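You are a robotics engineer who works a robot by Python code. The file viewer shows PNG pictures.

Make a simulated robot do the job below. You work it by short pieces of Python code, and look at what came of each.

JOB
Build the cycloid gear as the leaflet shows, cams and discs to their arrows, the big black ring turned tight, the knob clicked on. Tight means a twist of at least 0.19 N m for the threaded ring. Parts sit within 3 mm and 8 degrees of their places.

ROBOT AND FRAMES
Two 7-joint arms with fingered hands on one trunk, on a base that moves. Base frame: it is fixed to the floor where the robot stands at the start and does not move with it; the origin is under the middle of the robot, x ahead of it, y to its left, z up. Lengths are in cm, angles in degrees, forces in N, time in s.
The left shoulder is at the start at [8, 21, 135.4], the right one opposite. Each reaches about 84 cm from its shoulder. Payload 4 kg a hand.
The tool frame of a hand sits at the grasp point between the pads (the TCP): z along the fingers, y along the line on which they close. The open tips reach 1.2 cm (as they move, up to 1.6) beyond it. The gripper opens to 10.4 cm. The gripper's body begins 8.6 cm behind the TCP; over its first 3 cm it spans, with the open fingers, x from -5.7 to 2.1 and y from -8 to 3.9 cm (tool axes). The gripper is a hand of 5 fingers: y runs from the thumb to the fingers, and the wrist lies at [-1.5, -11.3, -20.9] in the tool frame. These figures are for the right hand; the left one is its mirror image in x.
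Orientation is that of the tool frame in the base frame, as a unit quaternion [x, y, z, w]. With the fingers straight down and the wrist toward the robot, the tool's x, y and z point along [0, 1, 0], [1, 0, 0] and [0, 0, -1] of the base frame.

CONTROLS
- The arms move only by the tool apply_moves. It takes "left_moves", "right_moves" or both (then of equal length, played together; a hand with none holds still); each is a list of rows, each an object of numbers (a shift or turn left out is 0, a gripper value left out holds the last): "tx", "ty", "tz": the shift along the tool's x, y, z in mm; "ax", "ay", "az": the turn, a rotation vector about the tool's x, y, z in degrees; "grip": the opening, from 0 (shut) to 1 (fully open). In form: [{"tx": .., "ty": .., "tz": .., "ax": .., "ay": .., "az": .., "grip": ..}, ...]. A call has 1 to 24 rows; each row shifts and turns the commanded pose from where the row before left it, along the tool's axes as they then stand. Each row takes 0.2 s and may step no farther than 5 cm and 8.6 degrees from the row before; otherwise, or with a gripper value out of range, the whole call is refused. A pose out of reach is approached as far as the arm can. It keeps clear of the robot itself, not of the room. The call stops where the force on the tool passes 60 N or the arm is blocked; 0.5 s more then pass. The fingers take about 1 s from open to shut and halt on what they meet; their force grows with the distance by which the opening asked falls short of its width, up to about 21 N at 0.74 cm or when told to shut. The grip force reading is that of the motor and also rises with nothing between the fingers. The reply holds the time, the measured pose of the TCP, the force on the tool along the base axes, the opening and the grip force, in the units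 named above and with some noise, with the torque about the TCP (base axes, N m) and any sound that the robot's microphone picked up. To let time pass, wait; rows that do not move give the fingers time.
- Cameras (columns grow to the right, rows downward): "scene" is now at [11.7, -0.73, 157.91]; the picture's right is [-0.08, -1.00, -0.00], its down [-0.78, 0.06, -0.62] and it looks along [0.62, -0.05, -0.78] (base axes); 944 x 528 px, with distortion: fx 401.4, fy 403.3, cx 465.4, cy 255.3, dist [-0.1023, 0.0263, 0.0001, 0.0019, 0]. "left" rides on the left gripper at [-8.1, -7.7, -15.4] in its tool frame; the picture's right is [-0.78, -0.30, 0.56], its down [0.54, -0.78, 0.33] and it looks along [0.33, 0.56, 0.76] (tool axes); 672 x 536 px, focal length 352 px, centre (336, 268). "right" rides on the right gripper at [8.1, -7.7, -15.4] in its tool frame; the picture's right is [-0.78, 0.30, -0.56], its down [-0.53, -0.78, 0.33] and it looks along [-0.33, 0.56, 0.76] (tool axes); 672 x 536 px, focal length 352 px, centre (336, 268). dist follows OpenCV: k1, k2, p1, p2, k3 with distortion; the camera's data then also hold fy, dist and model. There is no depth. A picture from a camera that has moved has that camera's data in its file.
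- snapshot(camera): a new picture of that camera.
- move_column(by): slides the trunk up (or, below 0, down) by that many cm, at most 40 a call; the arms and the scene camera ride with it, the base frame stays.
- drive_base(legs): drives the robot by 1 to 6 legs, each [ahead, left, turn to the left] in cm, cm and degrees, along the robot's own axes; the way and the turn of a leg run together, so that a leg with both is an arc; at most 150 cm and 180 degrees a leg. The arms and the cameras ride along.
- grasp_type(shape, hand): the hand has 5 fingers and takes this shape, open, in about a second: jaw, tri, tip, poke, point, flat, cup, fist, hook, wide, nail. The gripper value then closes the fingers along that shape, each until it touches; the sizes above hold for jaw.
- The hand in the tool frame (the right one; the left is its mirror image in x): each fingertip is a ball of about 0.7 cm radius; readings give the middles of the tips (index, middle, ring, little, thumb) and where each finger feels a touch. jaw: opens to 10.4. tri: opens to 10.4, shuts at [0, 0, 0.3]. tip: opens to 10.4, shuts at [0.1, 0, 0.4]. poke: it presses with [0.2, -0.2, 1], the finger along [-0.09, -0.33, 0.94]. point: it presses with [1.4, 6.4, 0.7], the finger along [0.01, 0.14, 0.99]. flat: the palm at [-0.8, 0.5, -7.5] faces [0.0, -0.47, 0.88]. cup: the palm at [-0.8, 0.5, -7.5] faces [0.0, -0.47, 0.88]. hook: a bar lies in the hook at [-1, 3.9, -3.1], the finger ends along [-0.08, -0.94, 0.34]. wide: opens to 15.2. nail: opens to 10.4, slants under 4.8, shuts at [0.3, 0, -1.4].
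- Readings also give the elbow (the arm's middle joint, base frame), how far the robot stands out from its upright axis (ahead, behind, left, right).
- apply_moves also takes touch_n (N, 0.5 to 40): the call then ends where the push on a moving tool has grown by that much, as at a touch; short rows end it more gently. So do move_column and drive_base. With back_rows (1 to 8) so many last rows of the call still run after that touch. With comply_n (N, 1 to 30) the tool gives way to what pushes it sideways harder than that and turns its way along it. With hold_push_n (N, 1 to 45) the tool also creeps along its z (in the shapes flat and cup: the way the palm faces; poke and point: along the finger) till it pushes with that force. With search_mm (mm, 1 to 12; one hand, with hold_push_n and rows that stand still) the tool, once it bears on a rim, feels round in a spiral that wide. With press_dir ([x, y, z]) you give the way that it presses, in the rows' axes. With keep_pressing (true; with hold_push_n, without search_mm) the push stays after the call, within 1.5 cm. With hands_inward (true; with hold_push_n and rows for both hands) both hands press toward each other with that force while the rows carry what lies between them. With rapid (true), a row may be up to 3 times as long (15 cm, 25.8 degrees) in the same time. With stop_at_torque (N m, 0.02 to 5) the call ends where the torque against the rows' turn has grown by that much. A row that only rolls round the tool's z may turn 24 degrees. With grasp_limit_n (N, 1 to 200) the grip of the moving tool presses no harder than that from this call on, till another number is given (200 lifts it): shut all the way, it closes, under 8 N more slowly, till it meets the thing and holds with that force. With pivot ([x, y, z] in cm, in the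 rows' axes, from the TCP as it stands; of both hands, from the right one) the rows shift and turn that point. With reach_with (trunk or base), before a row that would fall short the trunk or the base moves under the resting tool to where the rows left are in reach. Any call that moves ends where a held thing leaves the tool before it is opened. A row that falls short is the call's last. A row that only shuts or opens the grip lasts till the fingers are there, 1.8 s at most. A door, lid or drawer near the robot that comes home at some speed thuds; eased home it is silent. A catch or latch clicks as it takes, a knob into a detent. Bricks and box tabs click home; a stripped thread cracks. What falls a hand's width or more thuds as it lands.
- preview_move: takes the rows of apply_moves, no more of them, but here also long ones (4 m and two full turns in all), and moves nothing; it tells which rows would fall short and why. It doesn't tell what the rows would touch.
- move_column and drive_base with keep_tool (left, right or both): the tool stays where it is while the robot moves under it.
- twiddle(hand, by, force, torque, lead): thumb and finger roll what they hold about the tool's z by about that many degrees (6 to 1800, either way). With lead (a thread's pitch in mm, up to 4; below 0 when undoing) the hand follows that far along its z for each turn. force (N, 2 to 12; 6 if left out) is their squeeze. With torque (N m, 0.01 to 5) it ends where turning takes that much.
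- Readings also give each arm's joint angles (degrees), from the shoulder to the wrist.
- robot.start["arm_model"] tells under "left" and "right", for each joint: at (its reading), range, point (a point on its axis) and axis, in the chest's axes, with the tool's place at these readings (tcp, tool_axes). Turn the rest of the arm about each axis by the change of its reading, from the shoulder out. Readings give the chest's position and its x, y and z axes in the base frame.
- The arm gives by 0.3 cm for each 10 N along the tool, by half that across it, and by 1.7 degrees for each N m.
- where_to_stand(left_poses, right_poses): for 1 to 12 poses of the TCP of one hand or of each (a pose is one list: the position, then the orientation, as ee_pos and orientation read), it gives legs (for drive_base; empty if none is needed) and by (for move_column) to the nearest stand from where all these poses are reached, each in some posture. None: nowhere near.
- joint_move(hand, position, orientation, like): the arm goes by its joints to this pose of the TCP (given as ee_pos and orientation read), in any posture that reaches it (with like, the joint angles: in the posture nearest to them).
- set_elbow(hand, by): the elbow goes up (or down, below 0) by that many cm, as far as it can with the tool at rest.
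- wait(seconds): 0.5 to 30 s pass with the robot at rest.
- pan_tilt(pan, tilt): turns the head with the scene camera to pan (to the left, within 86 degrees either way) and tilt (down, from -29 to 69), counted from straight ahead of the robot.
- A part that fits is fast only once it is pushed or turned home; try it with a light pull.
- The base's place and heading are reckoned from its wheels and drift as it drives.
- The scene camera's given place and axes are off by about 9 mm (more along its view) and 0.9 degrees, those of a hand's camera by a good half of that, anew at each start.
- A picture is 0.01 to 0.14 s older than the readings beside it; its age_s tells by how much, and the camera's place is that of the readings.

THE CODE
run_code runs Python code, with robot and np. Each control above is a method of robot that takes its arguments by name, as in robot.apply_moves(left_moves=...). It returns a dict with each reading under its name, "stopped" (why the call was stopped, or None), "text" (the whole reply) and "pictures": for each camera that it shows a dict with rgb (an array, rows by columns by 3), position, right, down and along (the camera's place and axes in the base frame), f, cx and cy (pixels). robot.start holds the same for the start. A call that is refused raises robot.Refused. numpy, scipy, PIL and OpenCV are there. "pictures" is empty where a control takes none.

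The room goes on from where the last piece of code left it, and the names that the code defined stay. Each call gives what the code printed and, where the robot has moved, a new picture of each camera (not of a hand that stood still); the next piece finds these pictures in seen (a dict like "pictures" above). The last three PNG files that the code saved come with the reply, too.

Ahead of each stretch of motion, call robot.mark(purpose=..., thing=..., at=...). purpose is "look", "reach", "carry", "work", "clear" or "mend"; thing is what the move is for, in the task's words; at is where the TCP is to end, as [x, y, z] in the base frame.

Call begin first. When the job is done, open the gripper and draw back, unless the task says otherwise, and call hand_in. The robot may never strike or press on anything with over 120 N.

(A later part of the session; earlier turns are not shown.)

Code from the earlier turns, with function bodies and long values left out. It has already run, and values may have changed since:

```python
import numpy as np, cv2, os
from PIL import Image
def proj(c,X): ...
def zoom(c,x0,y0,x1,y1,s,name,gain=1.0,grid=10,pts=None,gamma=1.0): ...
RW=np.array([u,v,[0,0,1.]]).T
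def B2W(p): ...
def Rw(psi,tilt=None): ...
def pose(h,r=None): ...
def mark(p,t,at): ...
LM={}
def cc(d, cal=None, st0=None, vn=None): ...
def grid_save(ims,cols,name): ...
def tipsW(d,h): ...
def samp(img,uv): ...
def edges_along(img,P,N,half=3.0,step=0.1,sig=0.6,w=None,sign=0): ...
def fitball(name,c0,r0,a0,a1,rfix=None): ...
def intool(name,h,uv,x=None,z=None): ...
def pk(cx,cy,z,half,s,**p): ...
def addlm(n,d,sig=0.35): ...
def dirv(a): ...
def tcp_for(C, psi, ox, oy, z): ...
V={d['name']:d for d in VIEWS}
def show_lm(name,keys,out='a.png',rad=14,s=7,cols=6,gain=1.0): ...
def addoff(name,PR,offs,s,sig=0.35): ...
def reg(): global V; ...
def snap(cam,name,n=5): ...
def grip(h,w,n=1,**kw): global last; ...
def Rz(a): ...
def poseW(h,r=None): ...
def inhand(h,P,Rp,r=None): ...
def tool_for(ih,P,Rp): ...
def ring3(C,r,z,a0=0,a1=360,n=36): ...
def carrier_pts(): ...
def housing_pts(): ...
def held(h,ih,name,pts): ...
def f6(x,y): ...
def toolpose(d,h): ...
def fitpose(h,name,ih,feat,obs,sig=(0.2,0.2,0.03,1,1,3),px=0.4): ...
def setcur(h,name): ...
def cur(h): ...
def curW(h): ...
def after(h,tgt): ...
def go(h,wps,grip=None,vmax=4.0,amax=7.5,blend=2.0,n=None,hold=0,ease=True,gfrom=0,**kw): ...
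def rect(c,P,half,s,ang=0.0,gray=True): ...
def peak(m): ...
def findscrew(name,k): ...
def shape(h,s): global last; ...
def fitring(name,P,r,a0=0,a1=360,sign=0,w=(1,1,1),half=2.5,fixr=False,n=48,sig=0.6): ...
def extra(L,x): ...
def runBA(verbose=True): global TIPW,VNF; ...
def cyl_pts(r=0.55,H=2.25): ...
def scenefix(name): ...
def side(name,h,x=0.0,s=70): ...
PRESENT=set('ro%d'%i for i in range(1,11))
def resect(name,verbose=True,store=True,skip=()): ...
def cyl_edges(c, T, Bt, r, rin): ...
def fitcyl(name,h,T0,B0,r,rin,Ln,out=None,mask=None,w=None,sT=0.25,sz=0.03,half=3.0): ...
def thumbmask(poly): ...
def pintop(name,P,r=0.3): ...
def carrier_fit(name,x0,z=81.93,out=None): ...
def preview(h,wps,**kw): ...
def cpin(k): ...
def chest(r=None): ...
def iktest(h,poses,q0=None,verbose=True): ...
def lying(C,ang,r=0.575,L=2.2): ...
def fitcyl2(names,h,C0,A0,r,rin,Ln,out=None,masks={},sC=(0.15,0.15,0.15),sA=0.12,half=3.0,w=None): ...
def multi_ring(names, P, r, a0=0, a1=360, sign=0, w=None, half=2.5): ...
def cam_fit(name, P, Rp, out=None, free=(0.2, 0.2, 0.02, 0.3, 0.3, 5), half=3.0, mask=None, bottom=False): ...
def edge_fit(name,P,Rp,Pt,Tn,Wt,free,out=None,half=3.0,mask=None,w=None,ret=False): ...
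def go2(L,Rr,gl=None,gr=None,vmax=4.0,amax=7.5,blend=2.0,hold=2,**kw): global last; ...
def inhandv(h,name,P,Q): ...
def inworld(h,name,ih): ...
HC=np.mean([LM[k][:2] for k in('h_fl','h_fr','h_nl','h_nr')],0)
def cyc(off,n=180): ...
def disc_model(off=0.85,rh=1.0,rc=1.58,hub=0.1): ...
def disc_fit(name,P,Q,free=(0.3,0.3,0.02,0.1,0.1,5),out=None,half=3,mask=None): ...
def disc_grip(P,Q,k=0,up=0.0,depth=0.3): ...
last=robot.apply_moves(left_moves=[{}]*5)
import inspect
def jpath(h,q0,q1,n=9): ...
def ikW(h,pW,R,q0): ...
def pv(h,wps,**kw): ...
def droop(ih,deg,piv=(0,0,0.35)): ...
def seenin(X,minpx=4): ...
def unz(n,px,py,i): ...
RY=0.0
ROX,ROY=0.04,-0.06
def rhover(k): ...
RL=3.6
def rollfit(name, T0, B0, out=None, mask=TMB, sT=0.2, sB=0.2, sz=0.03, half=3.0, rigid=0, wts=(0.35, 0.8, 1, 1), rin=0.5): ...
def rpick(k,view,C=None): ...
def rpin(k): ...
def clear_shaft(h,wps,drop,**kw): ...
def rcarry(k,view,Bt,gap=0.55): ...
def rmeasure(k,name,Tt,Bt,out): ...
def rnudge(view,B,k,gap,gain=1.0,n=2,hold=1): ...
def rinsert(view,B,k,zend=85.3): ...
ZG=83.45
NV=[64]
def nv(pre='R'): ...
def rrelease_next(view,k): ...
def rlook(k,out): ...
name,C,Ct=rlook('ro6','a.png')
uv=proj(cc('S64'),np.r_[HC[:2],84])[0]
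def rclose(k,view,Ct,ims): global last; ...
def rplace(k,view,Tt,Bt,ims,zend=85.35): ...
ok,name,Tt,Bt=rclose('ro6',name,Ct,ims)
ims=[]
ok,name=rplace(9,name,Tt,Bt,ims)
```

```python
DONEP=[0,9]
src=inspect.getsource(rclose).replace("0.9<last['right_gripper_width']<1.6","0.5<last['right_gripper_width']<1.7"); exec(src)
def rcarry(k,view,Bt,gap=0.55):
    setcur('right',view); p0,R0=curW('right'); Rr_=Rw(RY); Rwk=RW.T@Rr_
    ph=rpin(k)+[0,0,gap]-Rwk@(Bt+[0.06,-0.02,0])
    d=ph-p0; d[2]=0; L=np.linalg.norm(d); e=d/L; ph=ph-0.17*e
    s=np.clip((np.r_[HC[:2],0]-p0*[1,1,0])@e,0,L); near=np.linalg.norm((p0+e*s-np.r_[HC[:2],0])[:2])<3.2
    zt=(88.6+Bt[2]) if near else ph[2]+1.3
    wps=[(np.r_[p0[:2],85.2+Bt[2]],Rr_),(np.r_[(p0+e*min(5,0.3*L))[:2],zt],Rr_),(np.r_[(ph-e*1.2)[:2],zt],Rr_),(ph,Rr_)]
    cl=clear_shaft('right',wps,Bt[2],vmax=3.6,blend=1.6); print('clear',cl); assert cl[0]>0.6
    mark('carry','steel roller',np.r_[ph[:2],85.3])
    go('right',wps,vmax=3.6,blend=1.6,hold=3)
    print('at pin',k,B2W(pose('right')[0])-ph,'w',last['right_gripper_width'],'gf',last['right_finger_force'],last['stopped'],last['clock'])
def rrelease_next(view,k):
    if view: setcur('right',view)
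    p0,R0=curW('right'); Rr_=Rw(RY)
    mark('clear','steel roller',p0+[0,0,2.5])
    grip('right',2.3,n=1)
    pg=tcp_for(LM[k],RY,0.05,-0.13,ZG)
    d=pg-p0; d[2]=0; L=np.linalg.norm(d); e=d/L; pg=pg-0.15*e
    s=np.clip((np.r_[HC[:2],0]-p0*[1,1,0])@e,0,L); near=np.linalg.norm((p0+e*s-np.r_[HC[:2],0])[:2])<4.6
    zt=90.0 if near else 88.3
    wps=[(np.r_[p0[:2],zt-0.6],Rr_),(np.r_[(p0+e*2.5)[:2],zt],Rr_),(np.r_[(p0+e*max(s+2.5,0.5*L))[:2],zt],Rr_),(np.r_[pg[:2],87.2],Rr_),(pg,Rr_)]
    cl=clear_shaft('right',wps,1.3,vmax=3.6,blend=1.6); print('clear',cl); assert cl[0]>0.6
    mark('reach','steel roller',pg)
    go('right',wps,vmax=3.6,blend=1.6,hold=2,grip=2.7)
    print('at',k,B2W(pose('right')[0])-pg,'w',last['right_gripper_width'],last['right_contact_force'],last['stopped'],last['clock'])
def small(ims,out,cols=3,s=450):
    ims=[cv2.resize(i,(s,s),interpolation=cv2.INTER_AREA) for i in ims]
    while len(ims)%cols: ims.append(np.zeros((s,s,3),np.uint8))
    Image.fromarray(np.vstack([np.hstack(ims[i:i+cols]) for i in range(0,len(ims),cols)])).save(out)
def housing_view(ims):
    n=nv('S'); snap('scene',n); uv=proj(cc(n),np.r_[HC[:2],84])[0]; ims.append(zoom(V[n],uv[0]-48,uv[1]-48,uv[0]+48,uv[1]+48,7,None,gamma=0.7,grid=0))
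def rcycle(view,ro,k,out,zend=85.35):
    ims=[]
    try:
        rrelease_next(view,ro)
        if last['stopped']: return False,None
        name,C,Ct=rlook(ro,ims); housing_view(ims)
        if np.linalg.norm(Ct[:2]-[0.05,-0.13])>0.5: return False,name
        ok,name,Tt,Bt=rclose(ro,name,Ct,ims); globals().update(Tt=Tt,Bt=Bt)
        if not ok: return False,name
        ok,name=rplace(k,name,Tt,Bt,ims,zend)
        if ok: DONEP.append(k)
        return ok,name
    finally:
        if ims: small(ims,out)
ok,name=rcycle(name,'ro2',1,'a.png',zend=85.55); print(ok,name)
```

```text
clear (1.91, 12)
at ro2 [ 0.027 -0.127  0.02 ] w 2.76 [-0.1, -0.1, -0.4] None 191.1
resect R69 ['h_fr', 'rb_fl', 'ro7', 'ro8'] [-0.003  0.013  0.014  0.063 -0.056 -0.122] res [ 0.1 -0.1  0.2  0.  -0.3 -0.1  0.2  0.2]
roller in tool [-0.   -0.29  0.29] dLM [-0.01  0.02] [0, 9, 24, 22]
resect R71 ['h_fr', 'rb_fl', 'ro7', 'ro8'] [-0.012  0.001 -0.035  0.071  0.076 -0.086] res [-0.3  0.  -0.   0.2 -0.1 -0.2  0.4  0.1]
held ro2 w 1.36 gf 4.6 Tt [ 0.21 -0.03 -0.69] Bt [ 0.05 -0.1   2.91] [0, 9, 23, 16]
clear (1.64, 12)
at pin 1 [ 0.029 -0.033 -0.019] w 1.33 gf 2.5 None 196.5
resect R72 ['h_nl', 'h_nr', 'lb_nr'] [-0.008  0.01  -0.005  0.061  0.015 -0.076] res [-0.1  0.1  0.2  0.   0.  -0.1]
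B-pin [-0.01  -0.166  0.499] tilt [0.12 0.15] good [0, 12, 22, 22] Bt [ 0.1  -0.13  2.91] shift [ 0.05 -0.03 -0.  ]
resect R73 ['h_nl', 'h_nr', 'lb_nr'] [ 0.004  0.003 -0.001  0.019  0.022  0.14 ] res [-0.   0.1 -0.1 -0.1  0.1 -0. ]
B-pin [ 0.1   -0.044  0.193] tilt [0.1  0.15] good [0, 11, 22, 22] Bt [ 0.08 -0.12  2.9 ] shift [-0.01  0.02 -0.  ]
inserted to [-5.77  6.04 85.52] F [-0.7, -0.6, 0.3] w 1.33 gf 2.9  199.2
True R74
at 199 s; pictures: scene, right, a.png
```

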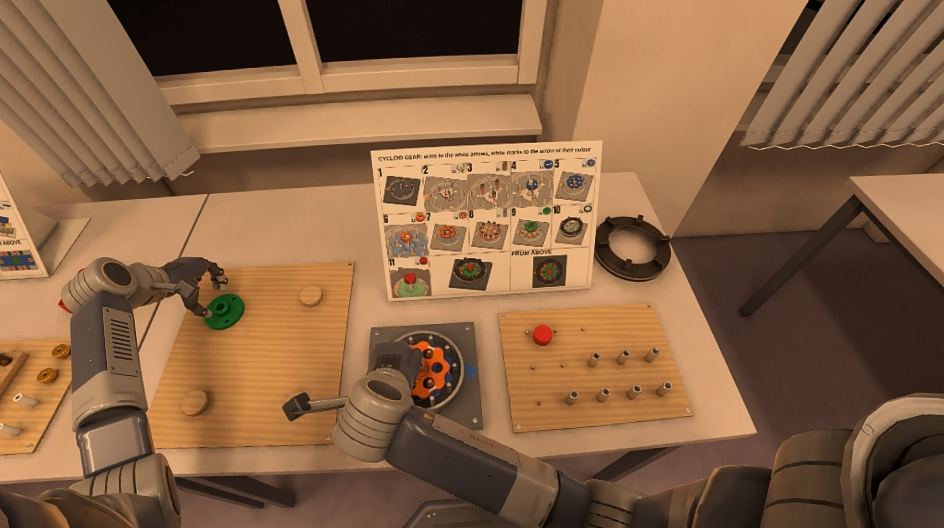

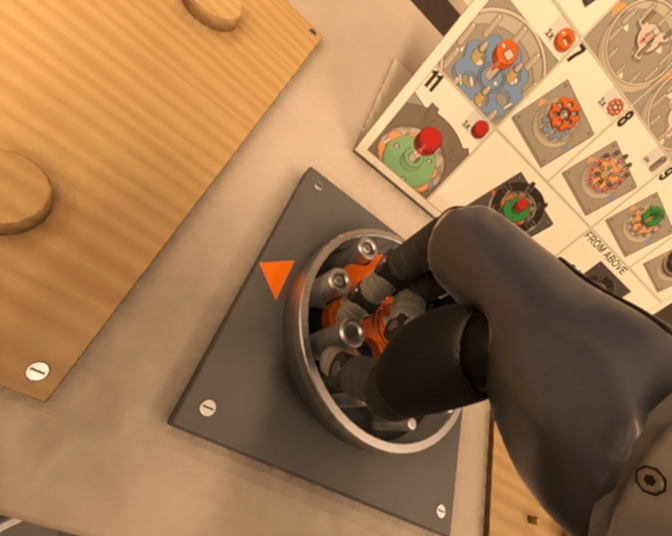

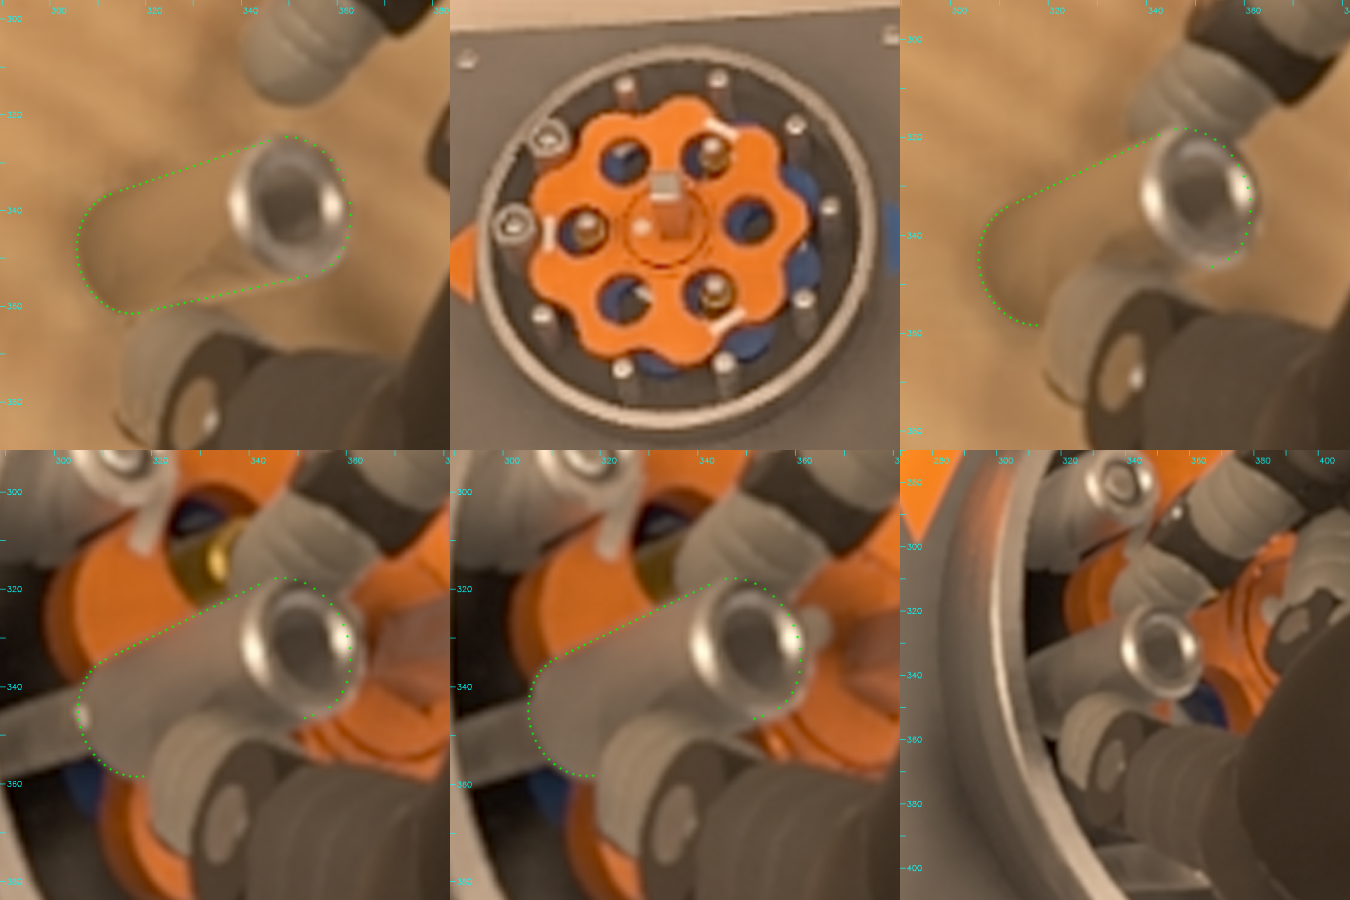

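```python
ok,name=rcycle(name,'ro7',8,'a.png'); print('==',ok,name)
if ok: ok,name=rcycle(name,'ro3',2,'b.png',zend=85.55); print('==',ok,name)
```

```text
clear (2.56, 12)
at ro7 [ 0.047 -0.014 -0.03 ] w 2.55 [0.2, -0.1, 0.1] None 203.8
resect R75 ['h_fr', 'rb_fl', 'rb_nl', 'rb_nr'] [-0.004  0.001  0.011 -0.03  -0.039 -0.012] res [ 0.2  0.   0.4  0.3 -0.2 -0.1  0.  -0. ]
roller in tool [-0.06 -0.29  0.31] dLM [-0.02  0.02] [0, 10, 24, 30]
resect R77 ['h_fr', 'rb_fl', 'rb_nl', 'rb_nr'] [-0.007  0.006 -0.009  0.02   0.005  0.08 ] res [-0.   0.2  0.3  0.5 -0.1 -0.   0.1 -0.1]
held ro7 w 1.3 gf 4.9 Tt [ 0.16  0.01 -0.74] Bt [ 0.15 -0.08  2.86] [0, 11, 23, 22]
clear (2.98, 11)
at pin 8 [-0.234 -0.02  -0.046] w 1.23 gf 4.3 None 208.5
resect R78 ['h_fl'] [ 0.004 -0.002  0.001 -0.013 -0.039 -0.005] res [-0.  -0.1]
B-pin [-0.314 -0.176  0.581] tilt [0.13 0.01] good [0, 12, 19, 22] Bt [ 0.21 -0.11  2.85] shift [ 0.06 -0.03 -0.  ]
resect R79 ['h_fl'] [-0.001  0.009 -0.     0.084  0.007  0.025] res [0.1 0. ]
B-pin [-0.034 -0.045  0.22 ] tilt [0.12 0.06] good [0, 12, 23, 22] Bt [ 0.17 -0.1   2.85] shift [-0.04  0.01 -0.  ]
inserted to [ 3.25  3.26 85.4 ] F [-1.5, -1.8, 0.1] w 1.2 gf 4.4  211.2
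== True R80
clear (3.89, 13)
at ro3 [0.015 0.146 0.11 ] w 2.62 [-0.5, 0.7, -0.4] None 215.9
resect R81 ['rb_fl', 'ro8', 'ro9'] [ 0.007  0.001 -0.015  0.113 -0.03   0.079] res [-0.1  0.1  0.2  0.  -0.  -0.1]
roller in tool [-0.13 -0.22  0.49] dLM [0.02 0.03] [0, 10, 22, 36]
resect R83 ['rb_fl', 'ro8', 'ro9'] [ 0.013 -0.001 -0.01   0.081 -0.087 -0.041] res [-0.1 -0.1  0.1  0.   0.  -0. ]
held ro3 w 0.58 gf 4.6 Tt [ 0.13 -0.06 -0.44] Bt [ 0.02 -0.1   3.16] [0, 6, 25, 17]
clear (3.54, 12)
at pin 2 [-0.094 -0.091 -0.203] w 0.49 gf 4.1 None 221.0
resect R84 ['h_nl', 'h_nr', 'rb_nl'] [-0.004 -0.006 -0.004 -0.029  0.063 -0.03 ] res [-0.1  0.1  0.1  0.  -0.1 -0.1]
B-pin [-0.17  -0.315  0.423] tilt [0.21 0.03] good [0, 11, 15, 19] Bt [ 0.11 -0.19  3.16] shift [ 0.09 -0.09 -0.  ]
resect R85 ['h_nl', 'h_nr', 'rb_nl'] [ 0.004 -0.009 -0.007 -0.03   0.043  0.002] res [-0.1  0.1  0.2  0.1 -0.1 -0.2]
B-pin [ 0.024 -0.026  0.265] tilt [0.19 0.06] good [0, 8, 23, 20] Bt [ 0.1  -0.19  3.16] shift [-0. -0. -0.]
inserted to [-7.8   3.21 85.53] F [0.1, 0.0, -0.2] w 0.71 gf 4.9  223.6
== True R86
at 224 s; pictures: scene, right, a.png, b.png
```

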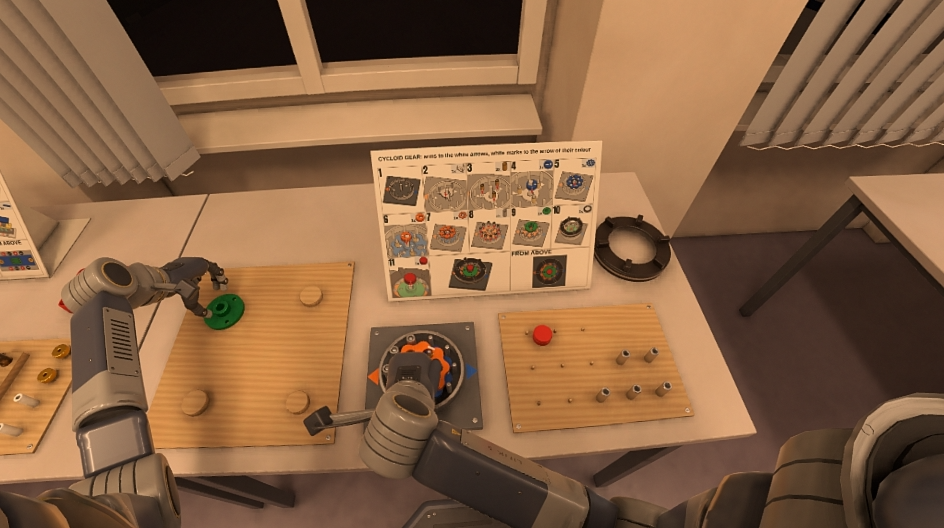

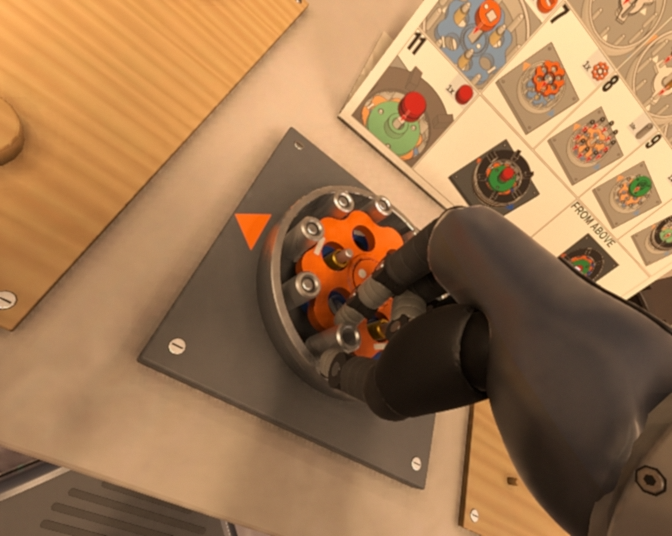

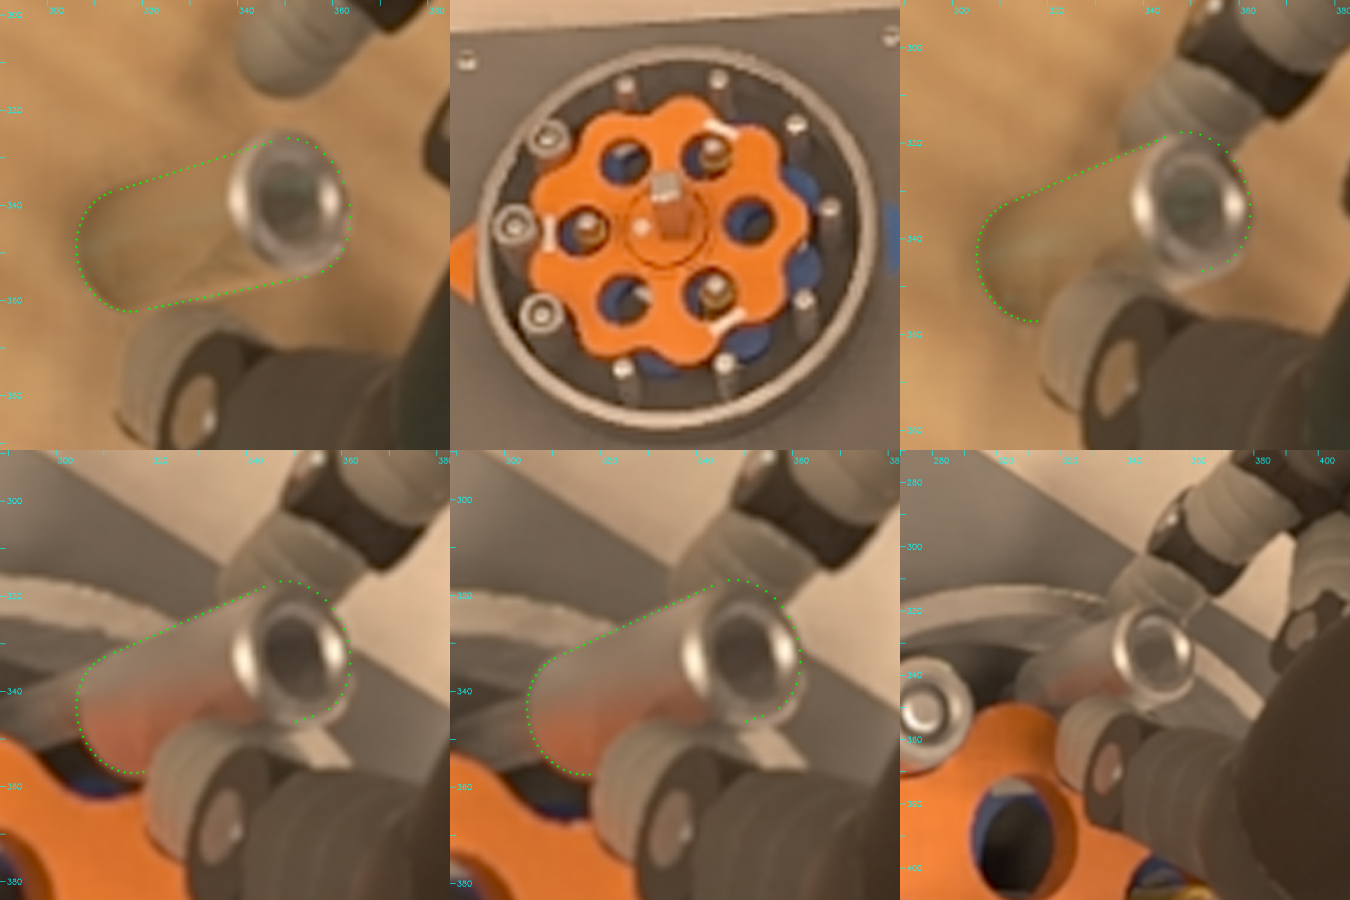

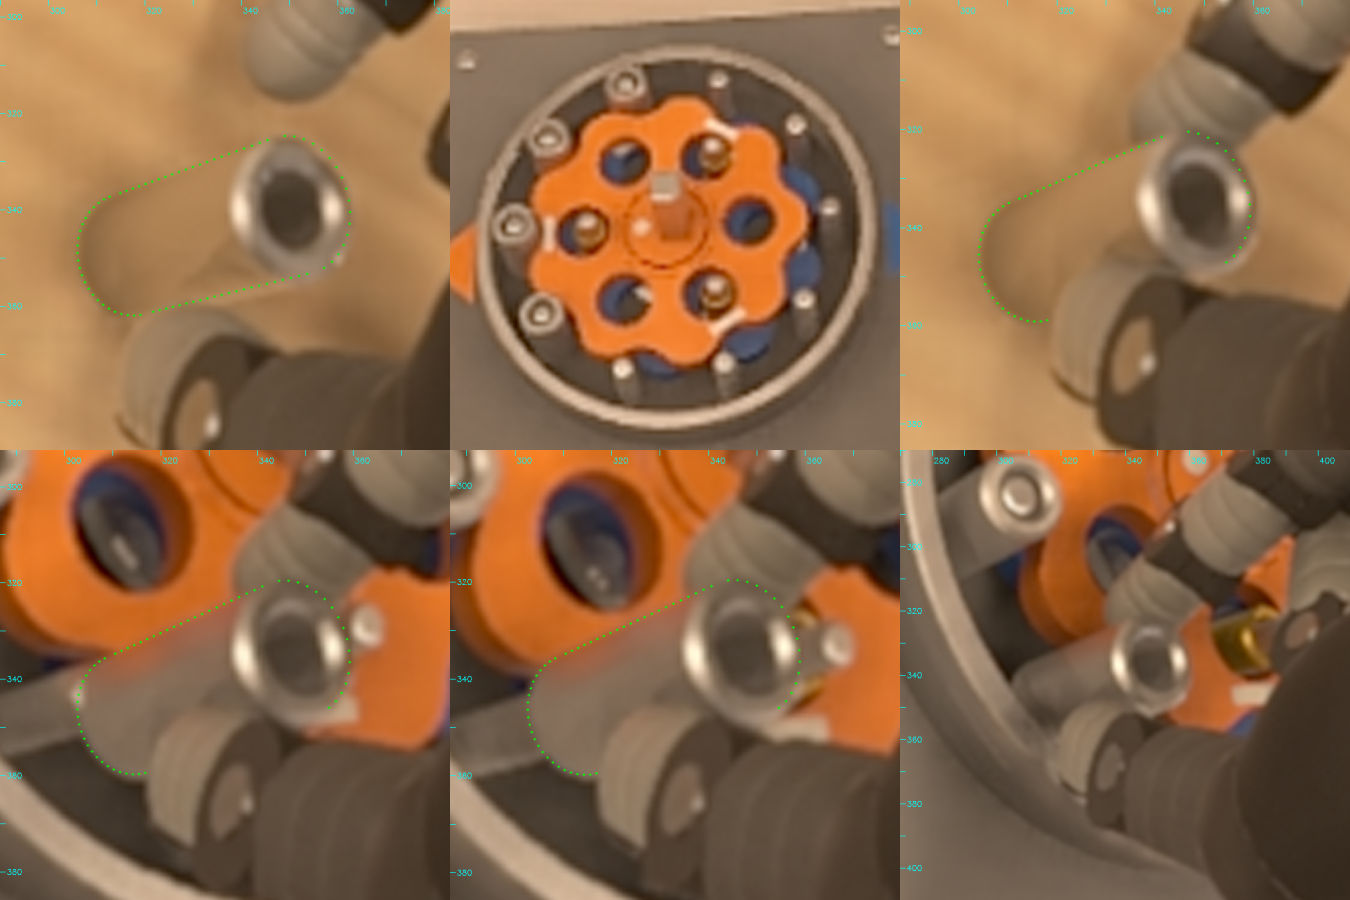

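```python
ZG=83.3
def patch(fn_src,a,b):
    assert a in fn_src; return fn_src.replace(a,b)
def rcarry(k,view,Bt,gap=0.55):
    setcur('right',view); p0,R0=curW('right'); Rr_=Rw(RY); Rwk=RW.T@Rr_
    ph=rpin(k)+[0,0,gap]-Rwk@(Bt+[0.06,-0.05,0])
    d=ph-p0; d[2]=0; L=np.linalg.norm(d); e=d/L; ph=ph-0.02*e+[0.05,0,0]
    s=np.clip((np.r_[HC[:2],0]-p0*[1,1,0])@e,0,L); near=np.linalg.norm((p0+e*s-np.r_[HC[:2],0])[:2])<3.2
    zt=(88.6+Bt[2]) if near else ph[2]+1.3
    wps=[(np.r_[p0[:2],85.2+Bt[2]],Rr_),(np.r_[(p0+e*min(5,0.3*L))[:2],zt],Rr_),(np.r_[(ph-e*1.2)[:2],zt],Rr_),(ph,Rr_)]
    cl=clear_shaft('right',wps,Bt[2],vmax=3.6,blend=1.6); print('clear',cl); assert cl[0]>0.6
    mark('carry','steel roller',np.r_[ph[:2],85.3])
    go('right',wps,vmax=3.6,blend=1.6,hold=3)
    print('at pin',k,B2W(pose('right')[0])-ph,'w',last['right_gripper_width'],'gf',last['right_finger_force'],last['stopped'],last['clock'])
def rrelease_next(view,k):
    if view: setcur('right',view)
    p0,R0=curW('right'); Rr_=Rw(RY)
    mark('clear','steel roller',p0+[0,0,2.5])
    grip('right',2.3,n=1)
    pg=tcp_for(LM[k],RY,0.05,-0.01,ZG)
    d=pg-p0; d[2]=0; L=np.linalg.norm(d); e=d/L; pg=pg-0.03*e
    s=np.clip((np.r_[HC[:2],0]-p0*[1,1,0])@e,0,L); near=np.linalg.norm((p0+e*s-np.r_[HC[:2],0])[:2])<4.6
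    zt=90.0 if near else 88.3
    wps=[(np.r_[p0[:2],zt-0.6],Rr_),(np.r_[(p0+e*2.5)[:2],zt],Rr_),(np.r_[(p0+e*max(s+2.5,0.5*L))[:2],zt],Rr_),(np.r_[pg[:2],87.2],Rr_),(pg,Rr_)]
    cl=clear_shaft('right',wps,1.3,vmax=3.6,blend=1.6); print('clear',cl); assert cl[0]>0.6
    mark('reach','steel roller',pg)
    go('right',wps,vmax=3.6,blend=1.6,hold=2,grip=2.7)
    print('at',k,B2W(pose('right')[0])-pg,'w',last['right_gripper_width'],last['right_contact_force'],last['stopped'],last['clock'])
ok,name=rcycle(name,'ro8',7,'a.png'); print('==',ok,name)
if ok: ok,name=rcycle(name,'ro4',3,'b.png',zend=85.45); print('==',ok,name)
```

```text
clear (3.88, 13)
at ro8 [-0.051 -0.16   0.04 ] w 2.55 [-1.3, -0.2, -0.3] None 228.3
resect R87 ['rb_fl', 'rb_nr'] [-0.004  0.008  0.015  0.056  0.019 -0.003] res [ 0.4 -0.1 -0.1  0.1]
roller in tool [ 0.17 -0.    0.22] dLM [-0.05 -0.01] [0, 13, 22, 26]
resect R89 ['rb_fl', 'rb_nr'] [ 0.016 -0.011 -0.017 -0.062 -0.125  0.125] res [-0.3  0.2  0.  -0.2]
held ro8 w 0.68 gf 4.9 Tt [ 0.21  0.05 -0.81] Bt [ 0.14 -0.15  2.79] [0, 13, 23, 17]
clear (4.59, 12)
at pin 7 [ 0.049  0.194 -0.066] w 0.68 gf 4.7 None 233.6
resect R90 ['h_fl'] [-0.005  0.001 -0.002  0.003  0.048  0.005] res [0.  0.1]
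B-pin [0.127 0.079 0.528] tilt [0.24 0.12] good [0, 13, 21, 24] Bt [ 0.15 -0.17  2.78] shift [ 0.01 -0.01 -0.  ]
resect R91 ['h_fl'] [-0.003 -0.008 -0.002 -0.071  0.034 -0.027] res [-0.1  0. ]
B-pin [ 0.009 -0.006  0.293] tilt [0.23 0.14] good [0, 10, 21, 24] Bt [ 0.15 -0.17  2.78] shift [ 0.  0. -0.]
inserted to [ 3.37 -0.31 85.28] F [-0.1, 0.0, 0.4] w 0.67 gf 4.7  236.1
== True R92
clear (4.46, 13)
at ro4 [-0.17   0.157 -0.1  ] w 2.77 [0.7, 0.7, 1.3] None 240.9
resect R93 ['ro10', 'ro9'] [-0.003  0.003 -0.003  0.046  0.037 -0.02 ] res [ 0.  -0.   0.   0.1]
roller in tool [-0.1   0.09 -0.01] dLM [0.06 0.04] [0, 10, 22, 41]
resect R95 ['ro10', 'ro9'] [ 0.002  0.002 -0.     0.027 -0.013  0.016] res [-0.  0.  0. -0.]
held ro4 w 0.79 gf 4.4 Tt [ 0.21  0.06 -0.94] Bt [ 0.1  -0.06  2.65] [0, 13, 21, 22]
clear (4.21, 13)
at pin 3 [ 0.04   0.061 -0.033] w 0.78 gf 4.1 None 246.4
resect R96 ['h_nl', 'h_nr', 'rb_nl'] [-0.007  0.002 -0.002  0.035  0.078 -0.023] res [-0.   0.   0.2  0.1 -0.1 -0.1]
B-pin [0.114 0.024 0.534] tilt [0.06 0.17] good [0, 7, 21, 20] Bt [ 0.14 -0.08  2.65] shift [ 0.04 -0.01  0.  ]
resect R97 ['h_nl', 'h_nr', 'rb_nl'] [-0.005  0.002 -0.005  0.024  0.019 -0.125] res [-0.1 -0.   0.2  0.1  0.  -0.1]
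B-pin [0.06  0.046 0.263] tilt [0.05 0.16] good [0, 10, 22, 18] Bt [ 0.2  -0.08  2.65] shift [ 0.06 -0.    0.  ]
inserted to [-7.74 -0.71 85.46] F [0.8, 0.6, 0.2] w 0.77 gf 4.7  249.2
== True R98
at 249 s; pictures: scene, right, a.png, b.png
```

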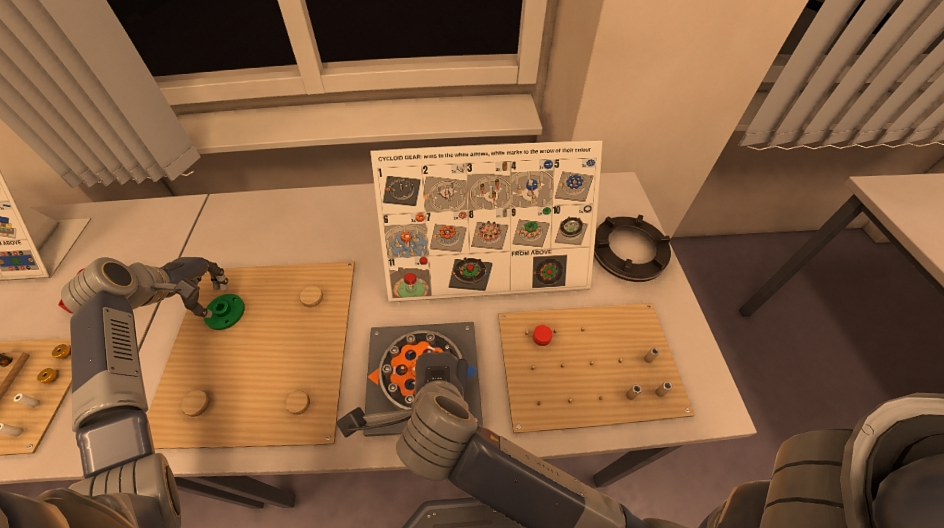

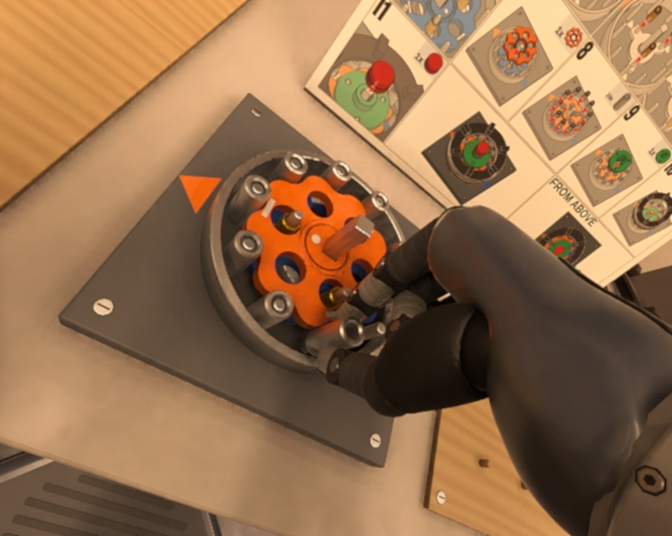

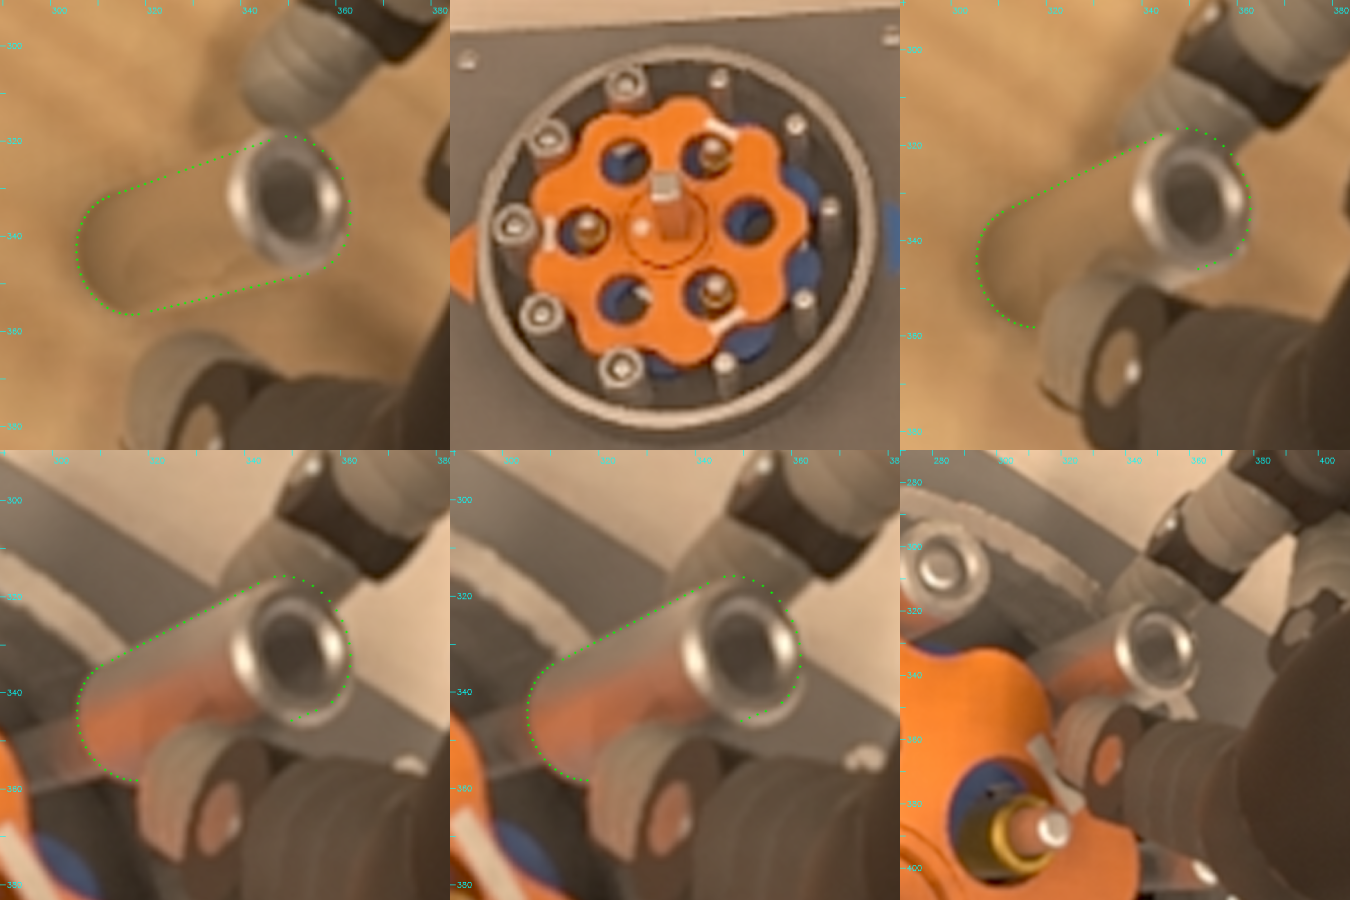

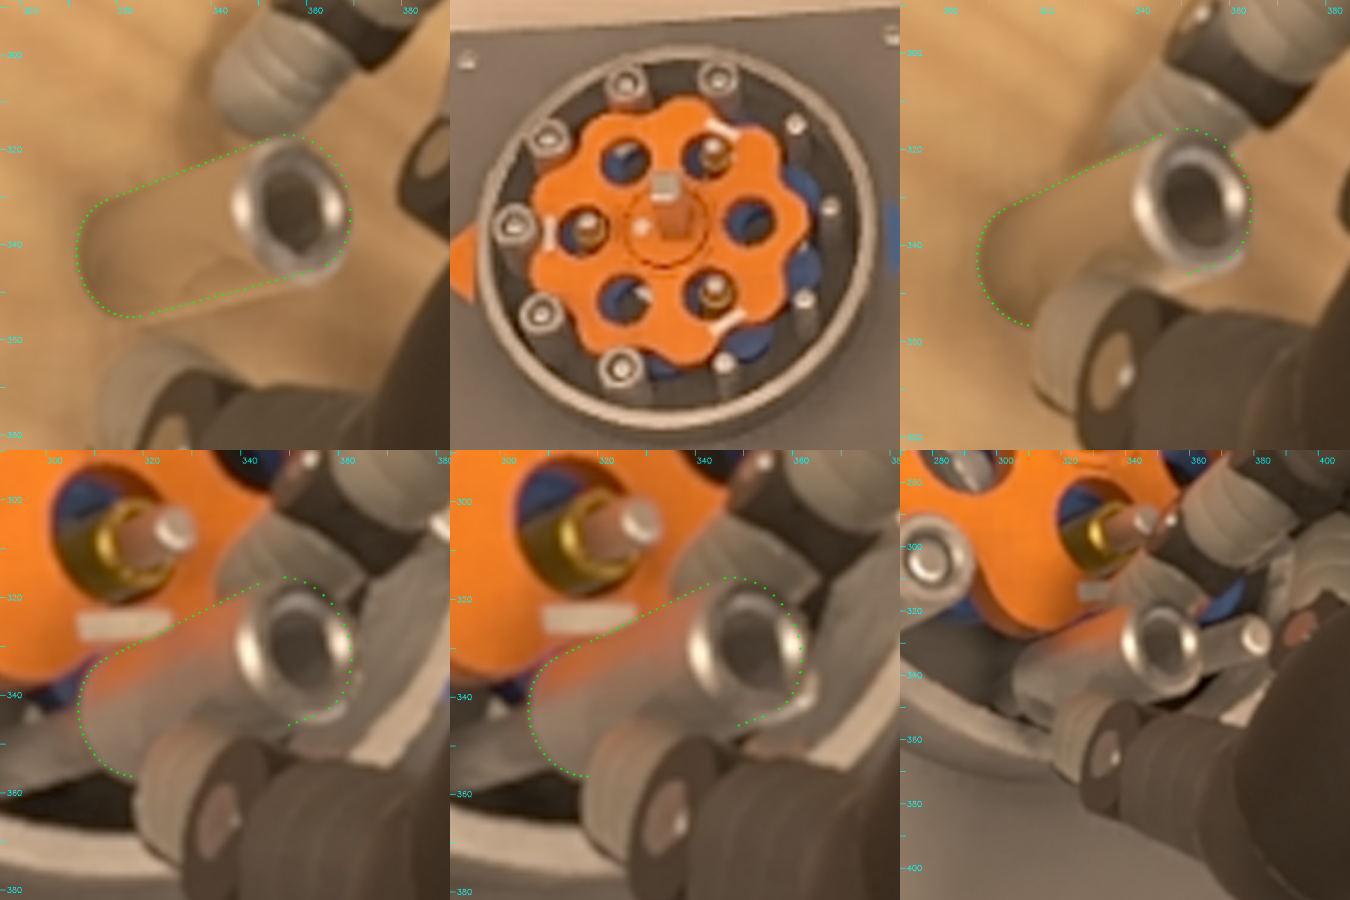

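```python
def rrelease_next(view,k):
    if view: setcur('right',view)
    p0,R0=curW('right'); Rr_=Rw(RY)
    mark('clear','steel roller',p0+[0,0,2.5])
    grip('right',2.05,n=1)
    pg=tcp_for(LM[k],RY,0.03,-0.13,ZG)
    d=pg-p0; d[2]=0; L=np.linalg.norm(d); e=d/L; pg=pg-0.03*e
    zt=88.4
    wps=[(np.r_[p0[:2],zt-0.6],Rr_),(np.r_[(p0+e*2.5)[:2],zt],Rr_),(np.r_[(p0+e*0.5*L)[:2],zt],Rr_),(np.r_[pg[:2],87.2],Rr_),(pg,Rr_)]
    cl=clear_shaft('right',wps,1.3,vmax=3.6,blend=1.6); print('clear',cl); assert cl[0]>3
    mark('reach','steel roller',pg)
    go('right',wps,vmax=3.6,blend=1.6,hold=2,grip=2.7,gfrom=2)
    print('at',k,B2W(pose('right')[0])-pg,'w',last['right_gripper_width'],last['right_contact_force'],last['stopped'],last['clock'])
ok,name=rcycle(name,'ro9',6,'a.png'); print('==',ok,name)
if ok: ok,name=rcycle(name,'ro5',4,'b.png'); print('==',ok,name)
```

```text
clear (4.37, 13)
at ro9 [-0.052 -0.044  0.01 ] w 2.84 [0.5, 0.6, -0.5] None 253.9
resect R99 ['rb_nr'] [ 0.003  0.009 -0.006  0.095 -0.032 -0.001] res [ 0.1 -0. ]
roller in tool [ 0.12 -0.09  0.18] dLM [ 0.03 -0.  ] [0, 13, 23, 39]
resect R101 ['rb_nr'] [ 0.003  0.009 -0.006  0.096 -0.027 -0.003] res [ 0.1 -0. ]
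held ro9 w 1.34 gf 4.4 Tt [ 0.3  -0.   -0.81] Bt [ 0.13 -0.08  2.79] [0, 8, 20, 20]
clear (4.57, 12)
at pin 6 [ 0.058  0.28  -0.167] w 1.27 gf 4.6 None 258.8
resect R102 ['h_fl'] [-0.003 -0.012 -0.004 -0.113  0.037 -0.041] res [-0.3  0.1]
B-pin [0.116 0.205 0.46 ] tilt [0.16 0.18] good [0, 10, 21, 21] Bt [ 0.2  -0.14  2.78] shift [ 0.07 -0.06 -0.  ]
resect R103 ['h_fl'] [-0.005 -0.003 -0.004 -0.026  0.054 -0.002] res [-0.1  0.2]
B-pin [ 0.072 -0.006  0.288] tilt [0.15 0.19] good [0, 11, 21, 20] Bt [ 0.2  -0.14  2.78] shift [ 0.   -0.01 -0.  ]
inserted to [ 1.33 -3.55 85.32] F [-1.9, 0.3, 0.4] w 1.25 gf 4.4  261.3
== True R104
clear (4.56, 14)
at ro5 [-0.169 -0.059  0.01 ] w 2.53 [-0.2, 0.2, 0.1] None 266.0
resect R105 ['ro10'] [-0.003  0.006 -0.004  0.098  0.033 -0.013] res [0.1 0. ]
roller in tool [ 0.   -0.06  0.12] dLM [-0.    0.07] [0, 10, 23, 43]
resect R107 ['ro10'] [-0.003  0.006 -0.003  0.092  0.033 -0.013] res [0.1 0. ]
held ro5 w 1.07 gf 4.3 Tt [ 0.14 -0.05 -0.88] Bt [ 0.1  -0.08  2.72] [0, 14, 21, 21]
clear (4.35, 14)
at pin 4 [ 0.203  0.001 -0.272] w 1.07 gf 4.8 None 271.1
resect R108 ['h_fr', 'h_nr', 'rb_nl'] [-0.003  0.003 -0.009  0.058  0.021 -0.031] res [-0.3 -0.2  0.1  0.1  0.   0. ]
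B-pin [0.267 0.03  0.324] tilt [ 0.11 -0.01] good [0, 11, 19, 24] Bt [ 0.16 -0.08  2.72] shift [ 0.05 -0.   -0.  ]
resect R109 ['h_fl', 'h_nr', 'rb_nl'] [-0.01   0.001  0.003 -0.     0.106  0.077] res [ 0.2  0.3  0.1  0.1 -0.2 -0.1]
B-pin [-0.008  0.011  0.418] tilt [ 0.13 -0.03] good [0, 12, 20, 23] Bt [ 0.16 -0.08  2.72] shift [ 0. -0. -0.]
inserted to [-5.61 -3.48 85.28] F [0.0, 0.0, -0.8] w 1.07 gf 4.6  273.9
== True R110
at 274 s; pictures: scene, right, a.png, b.png
```

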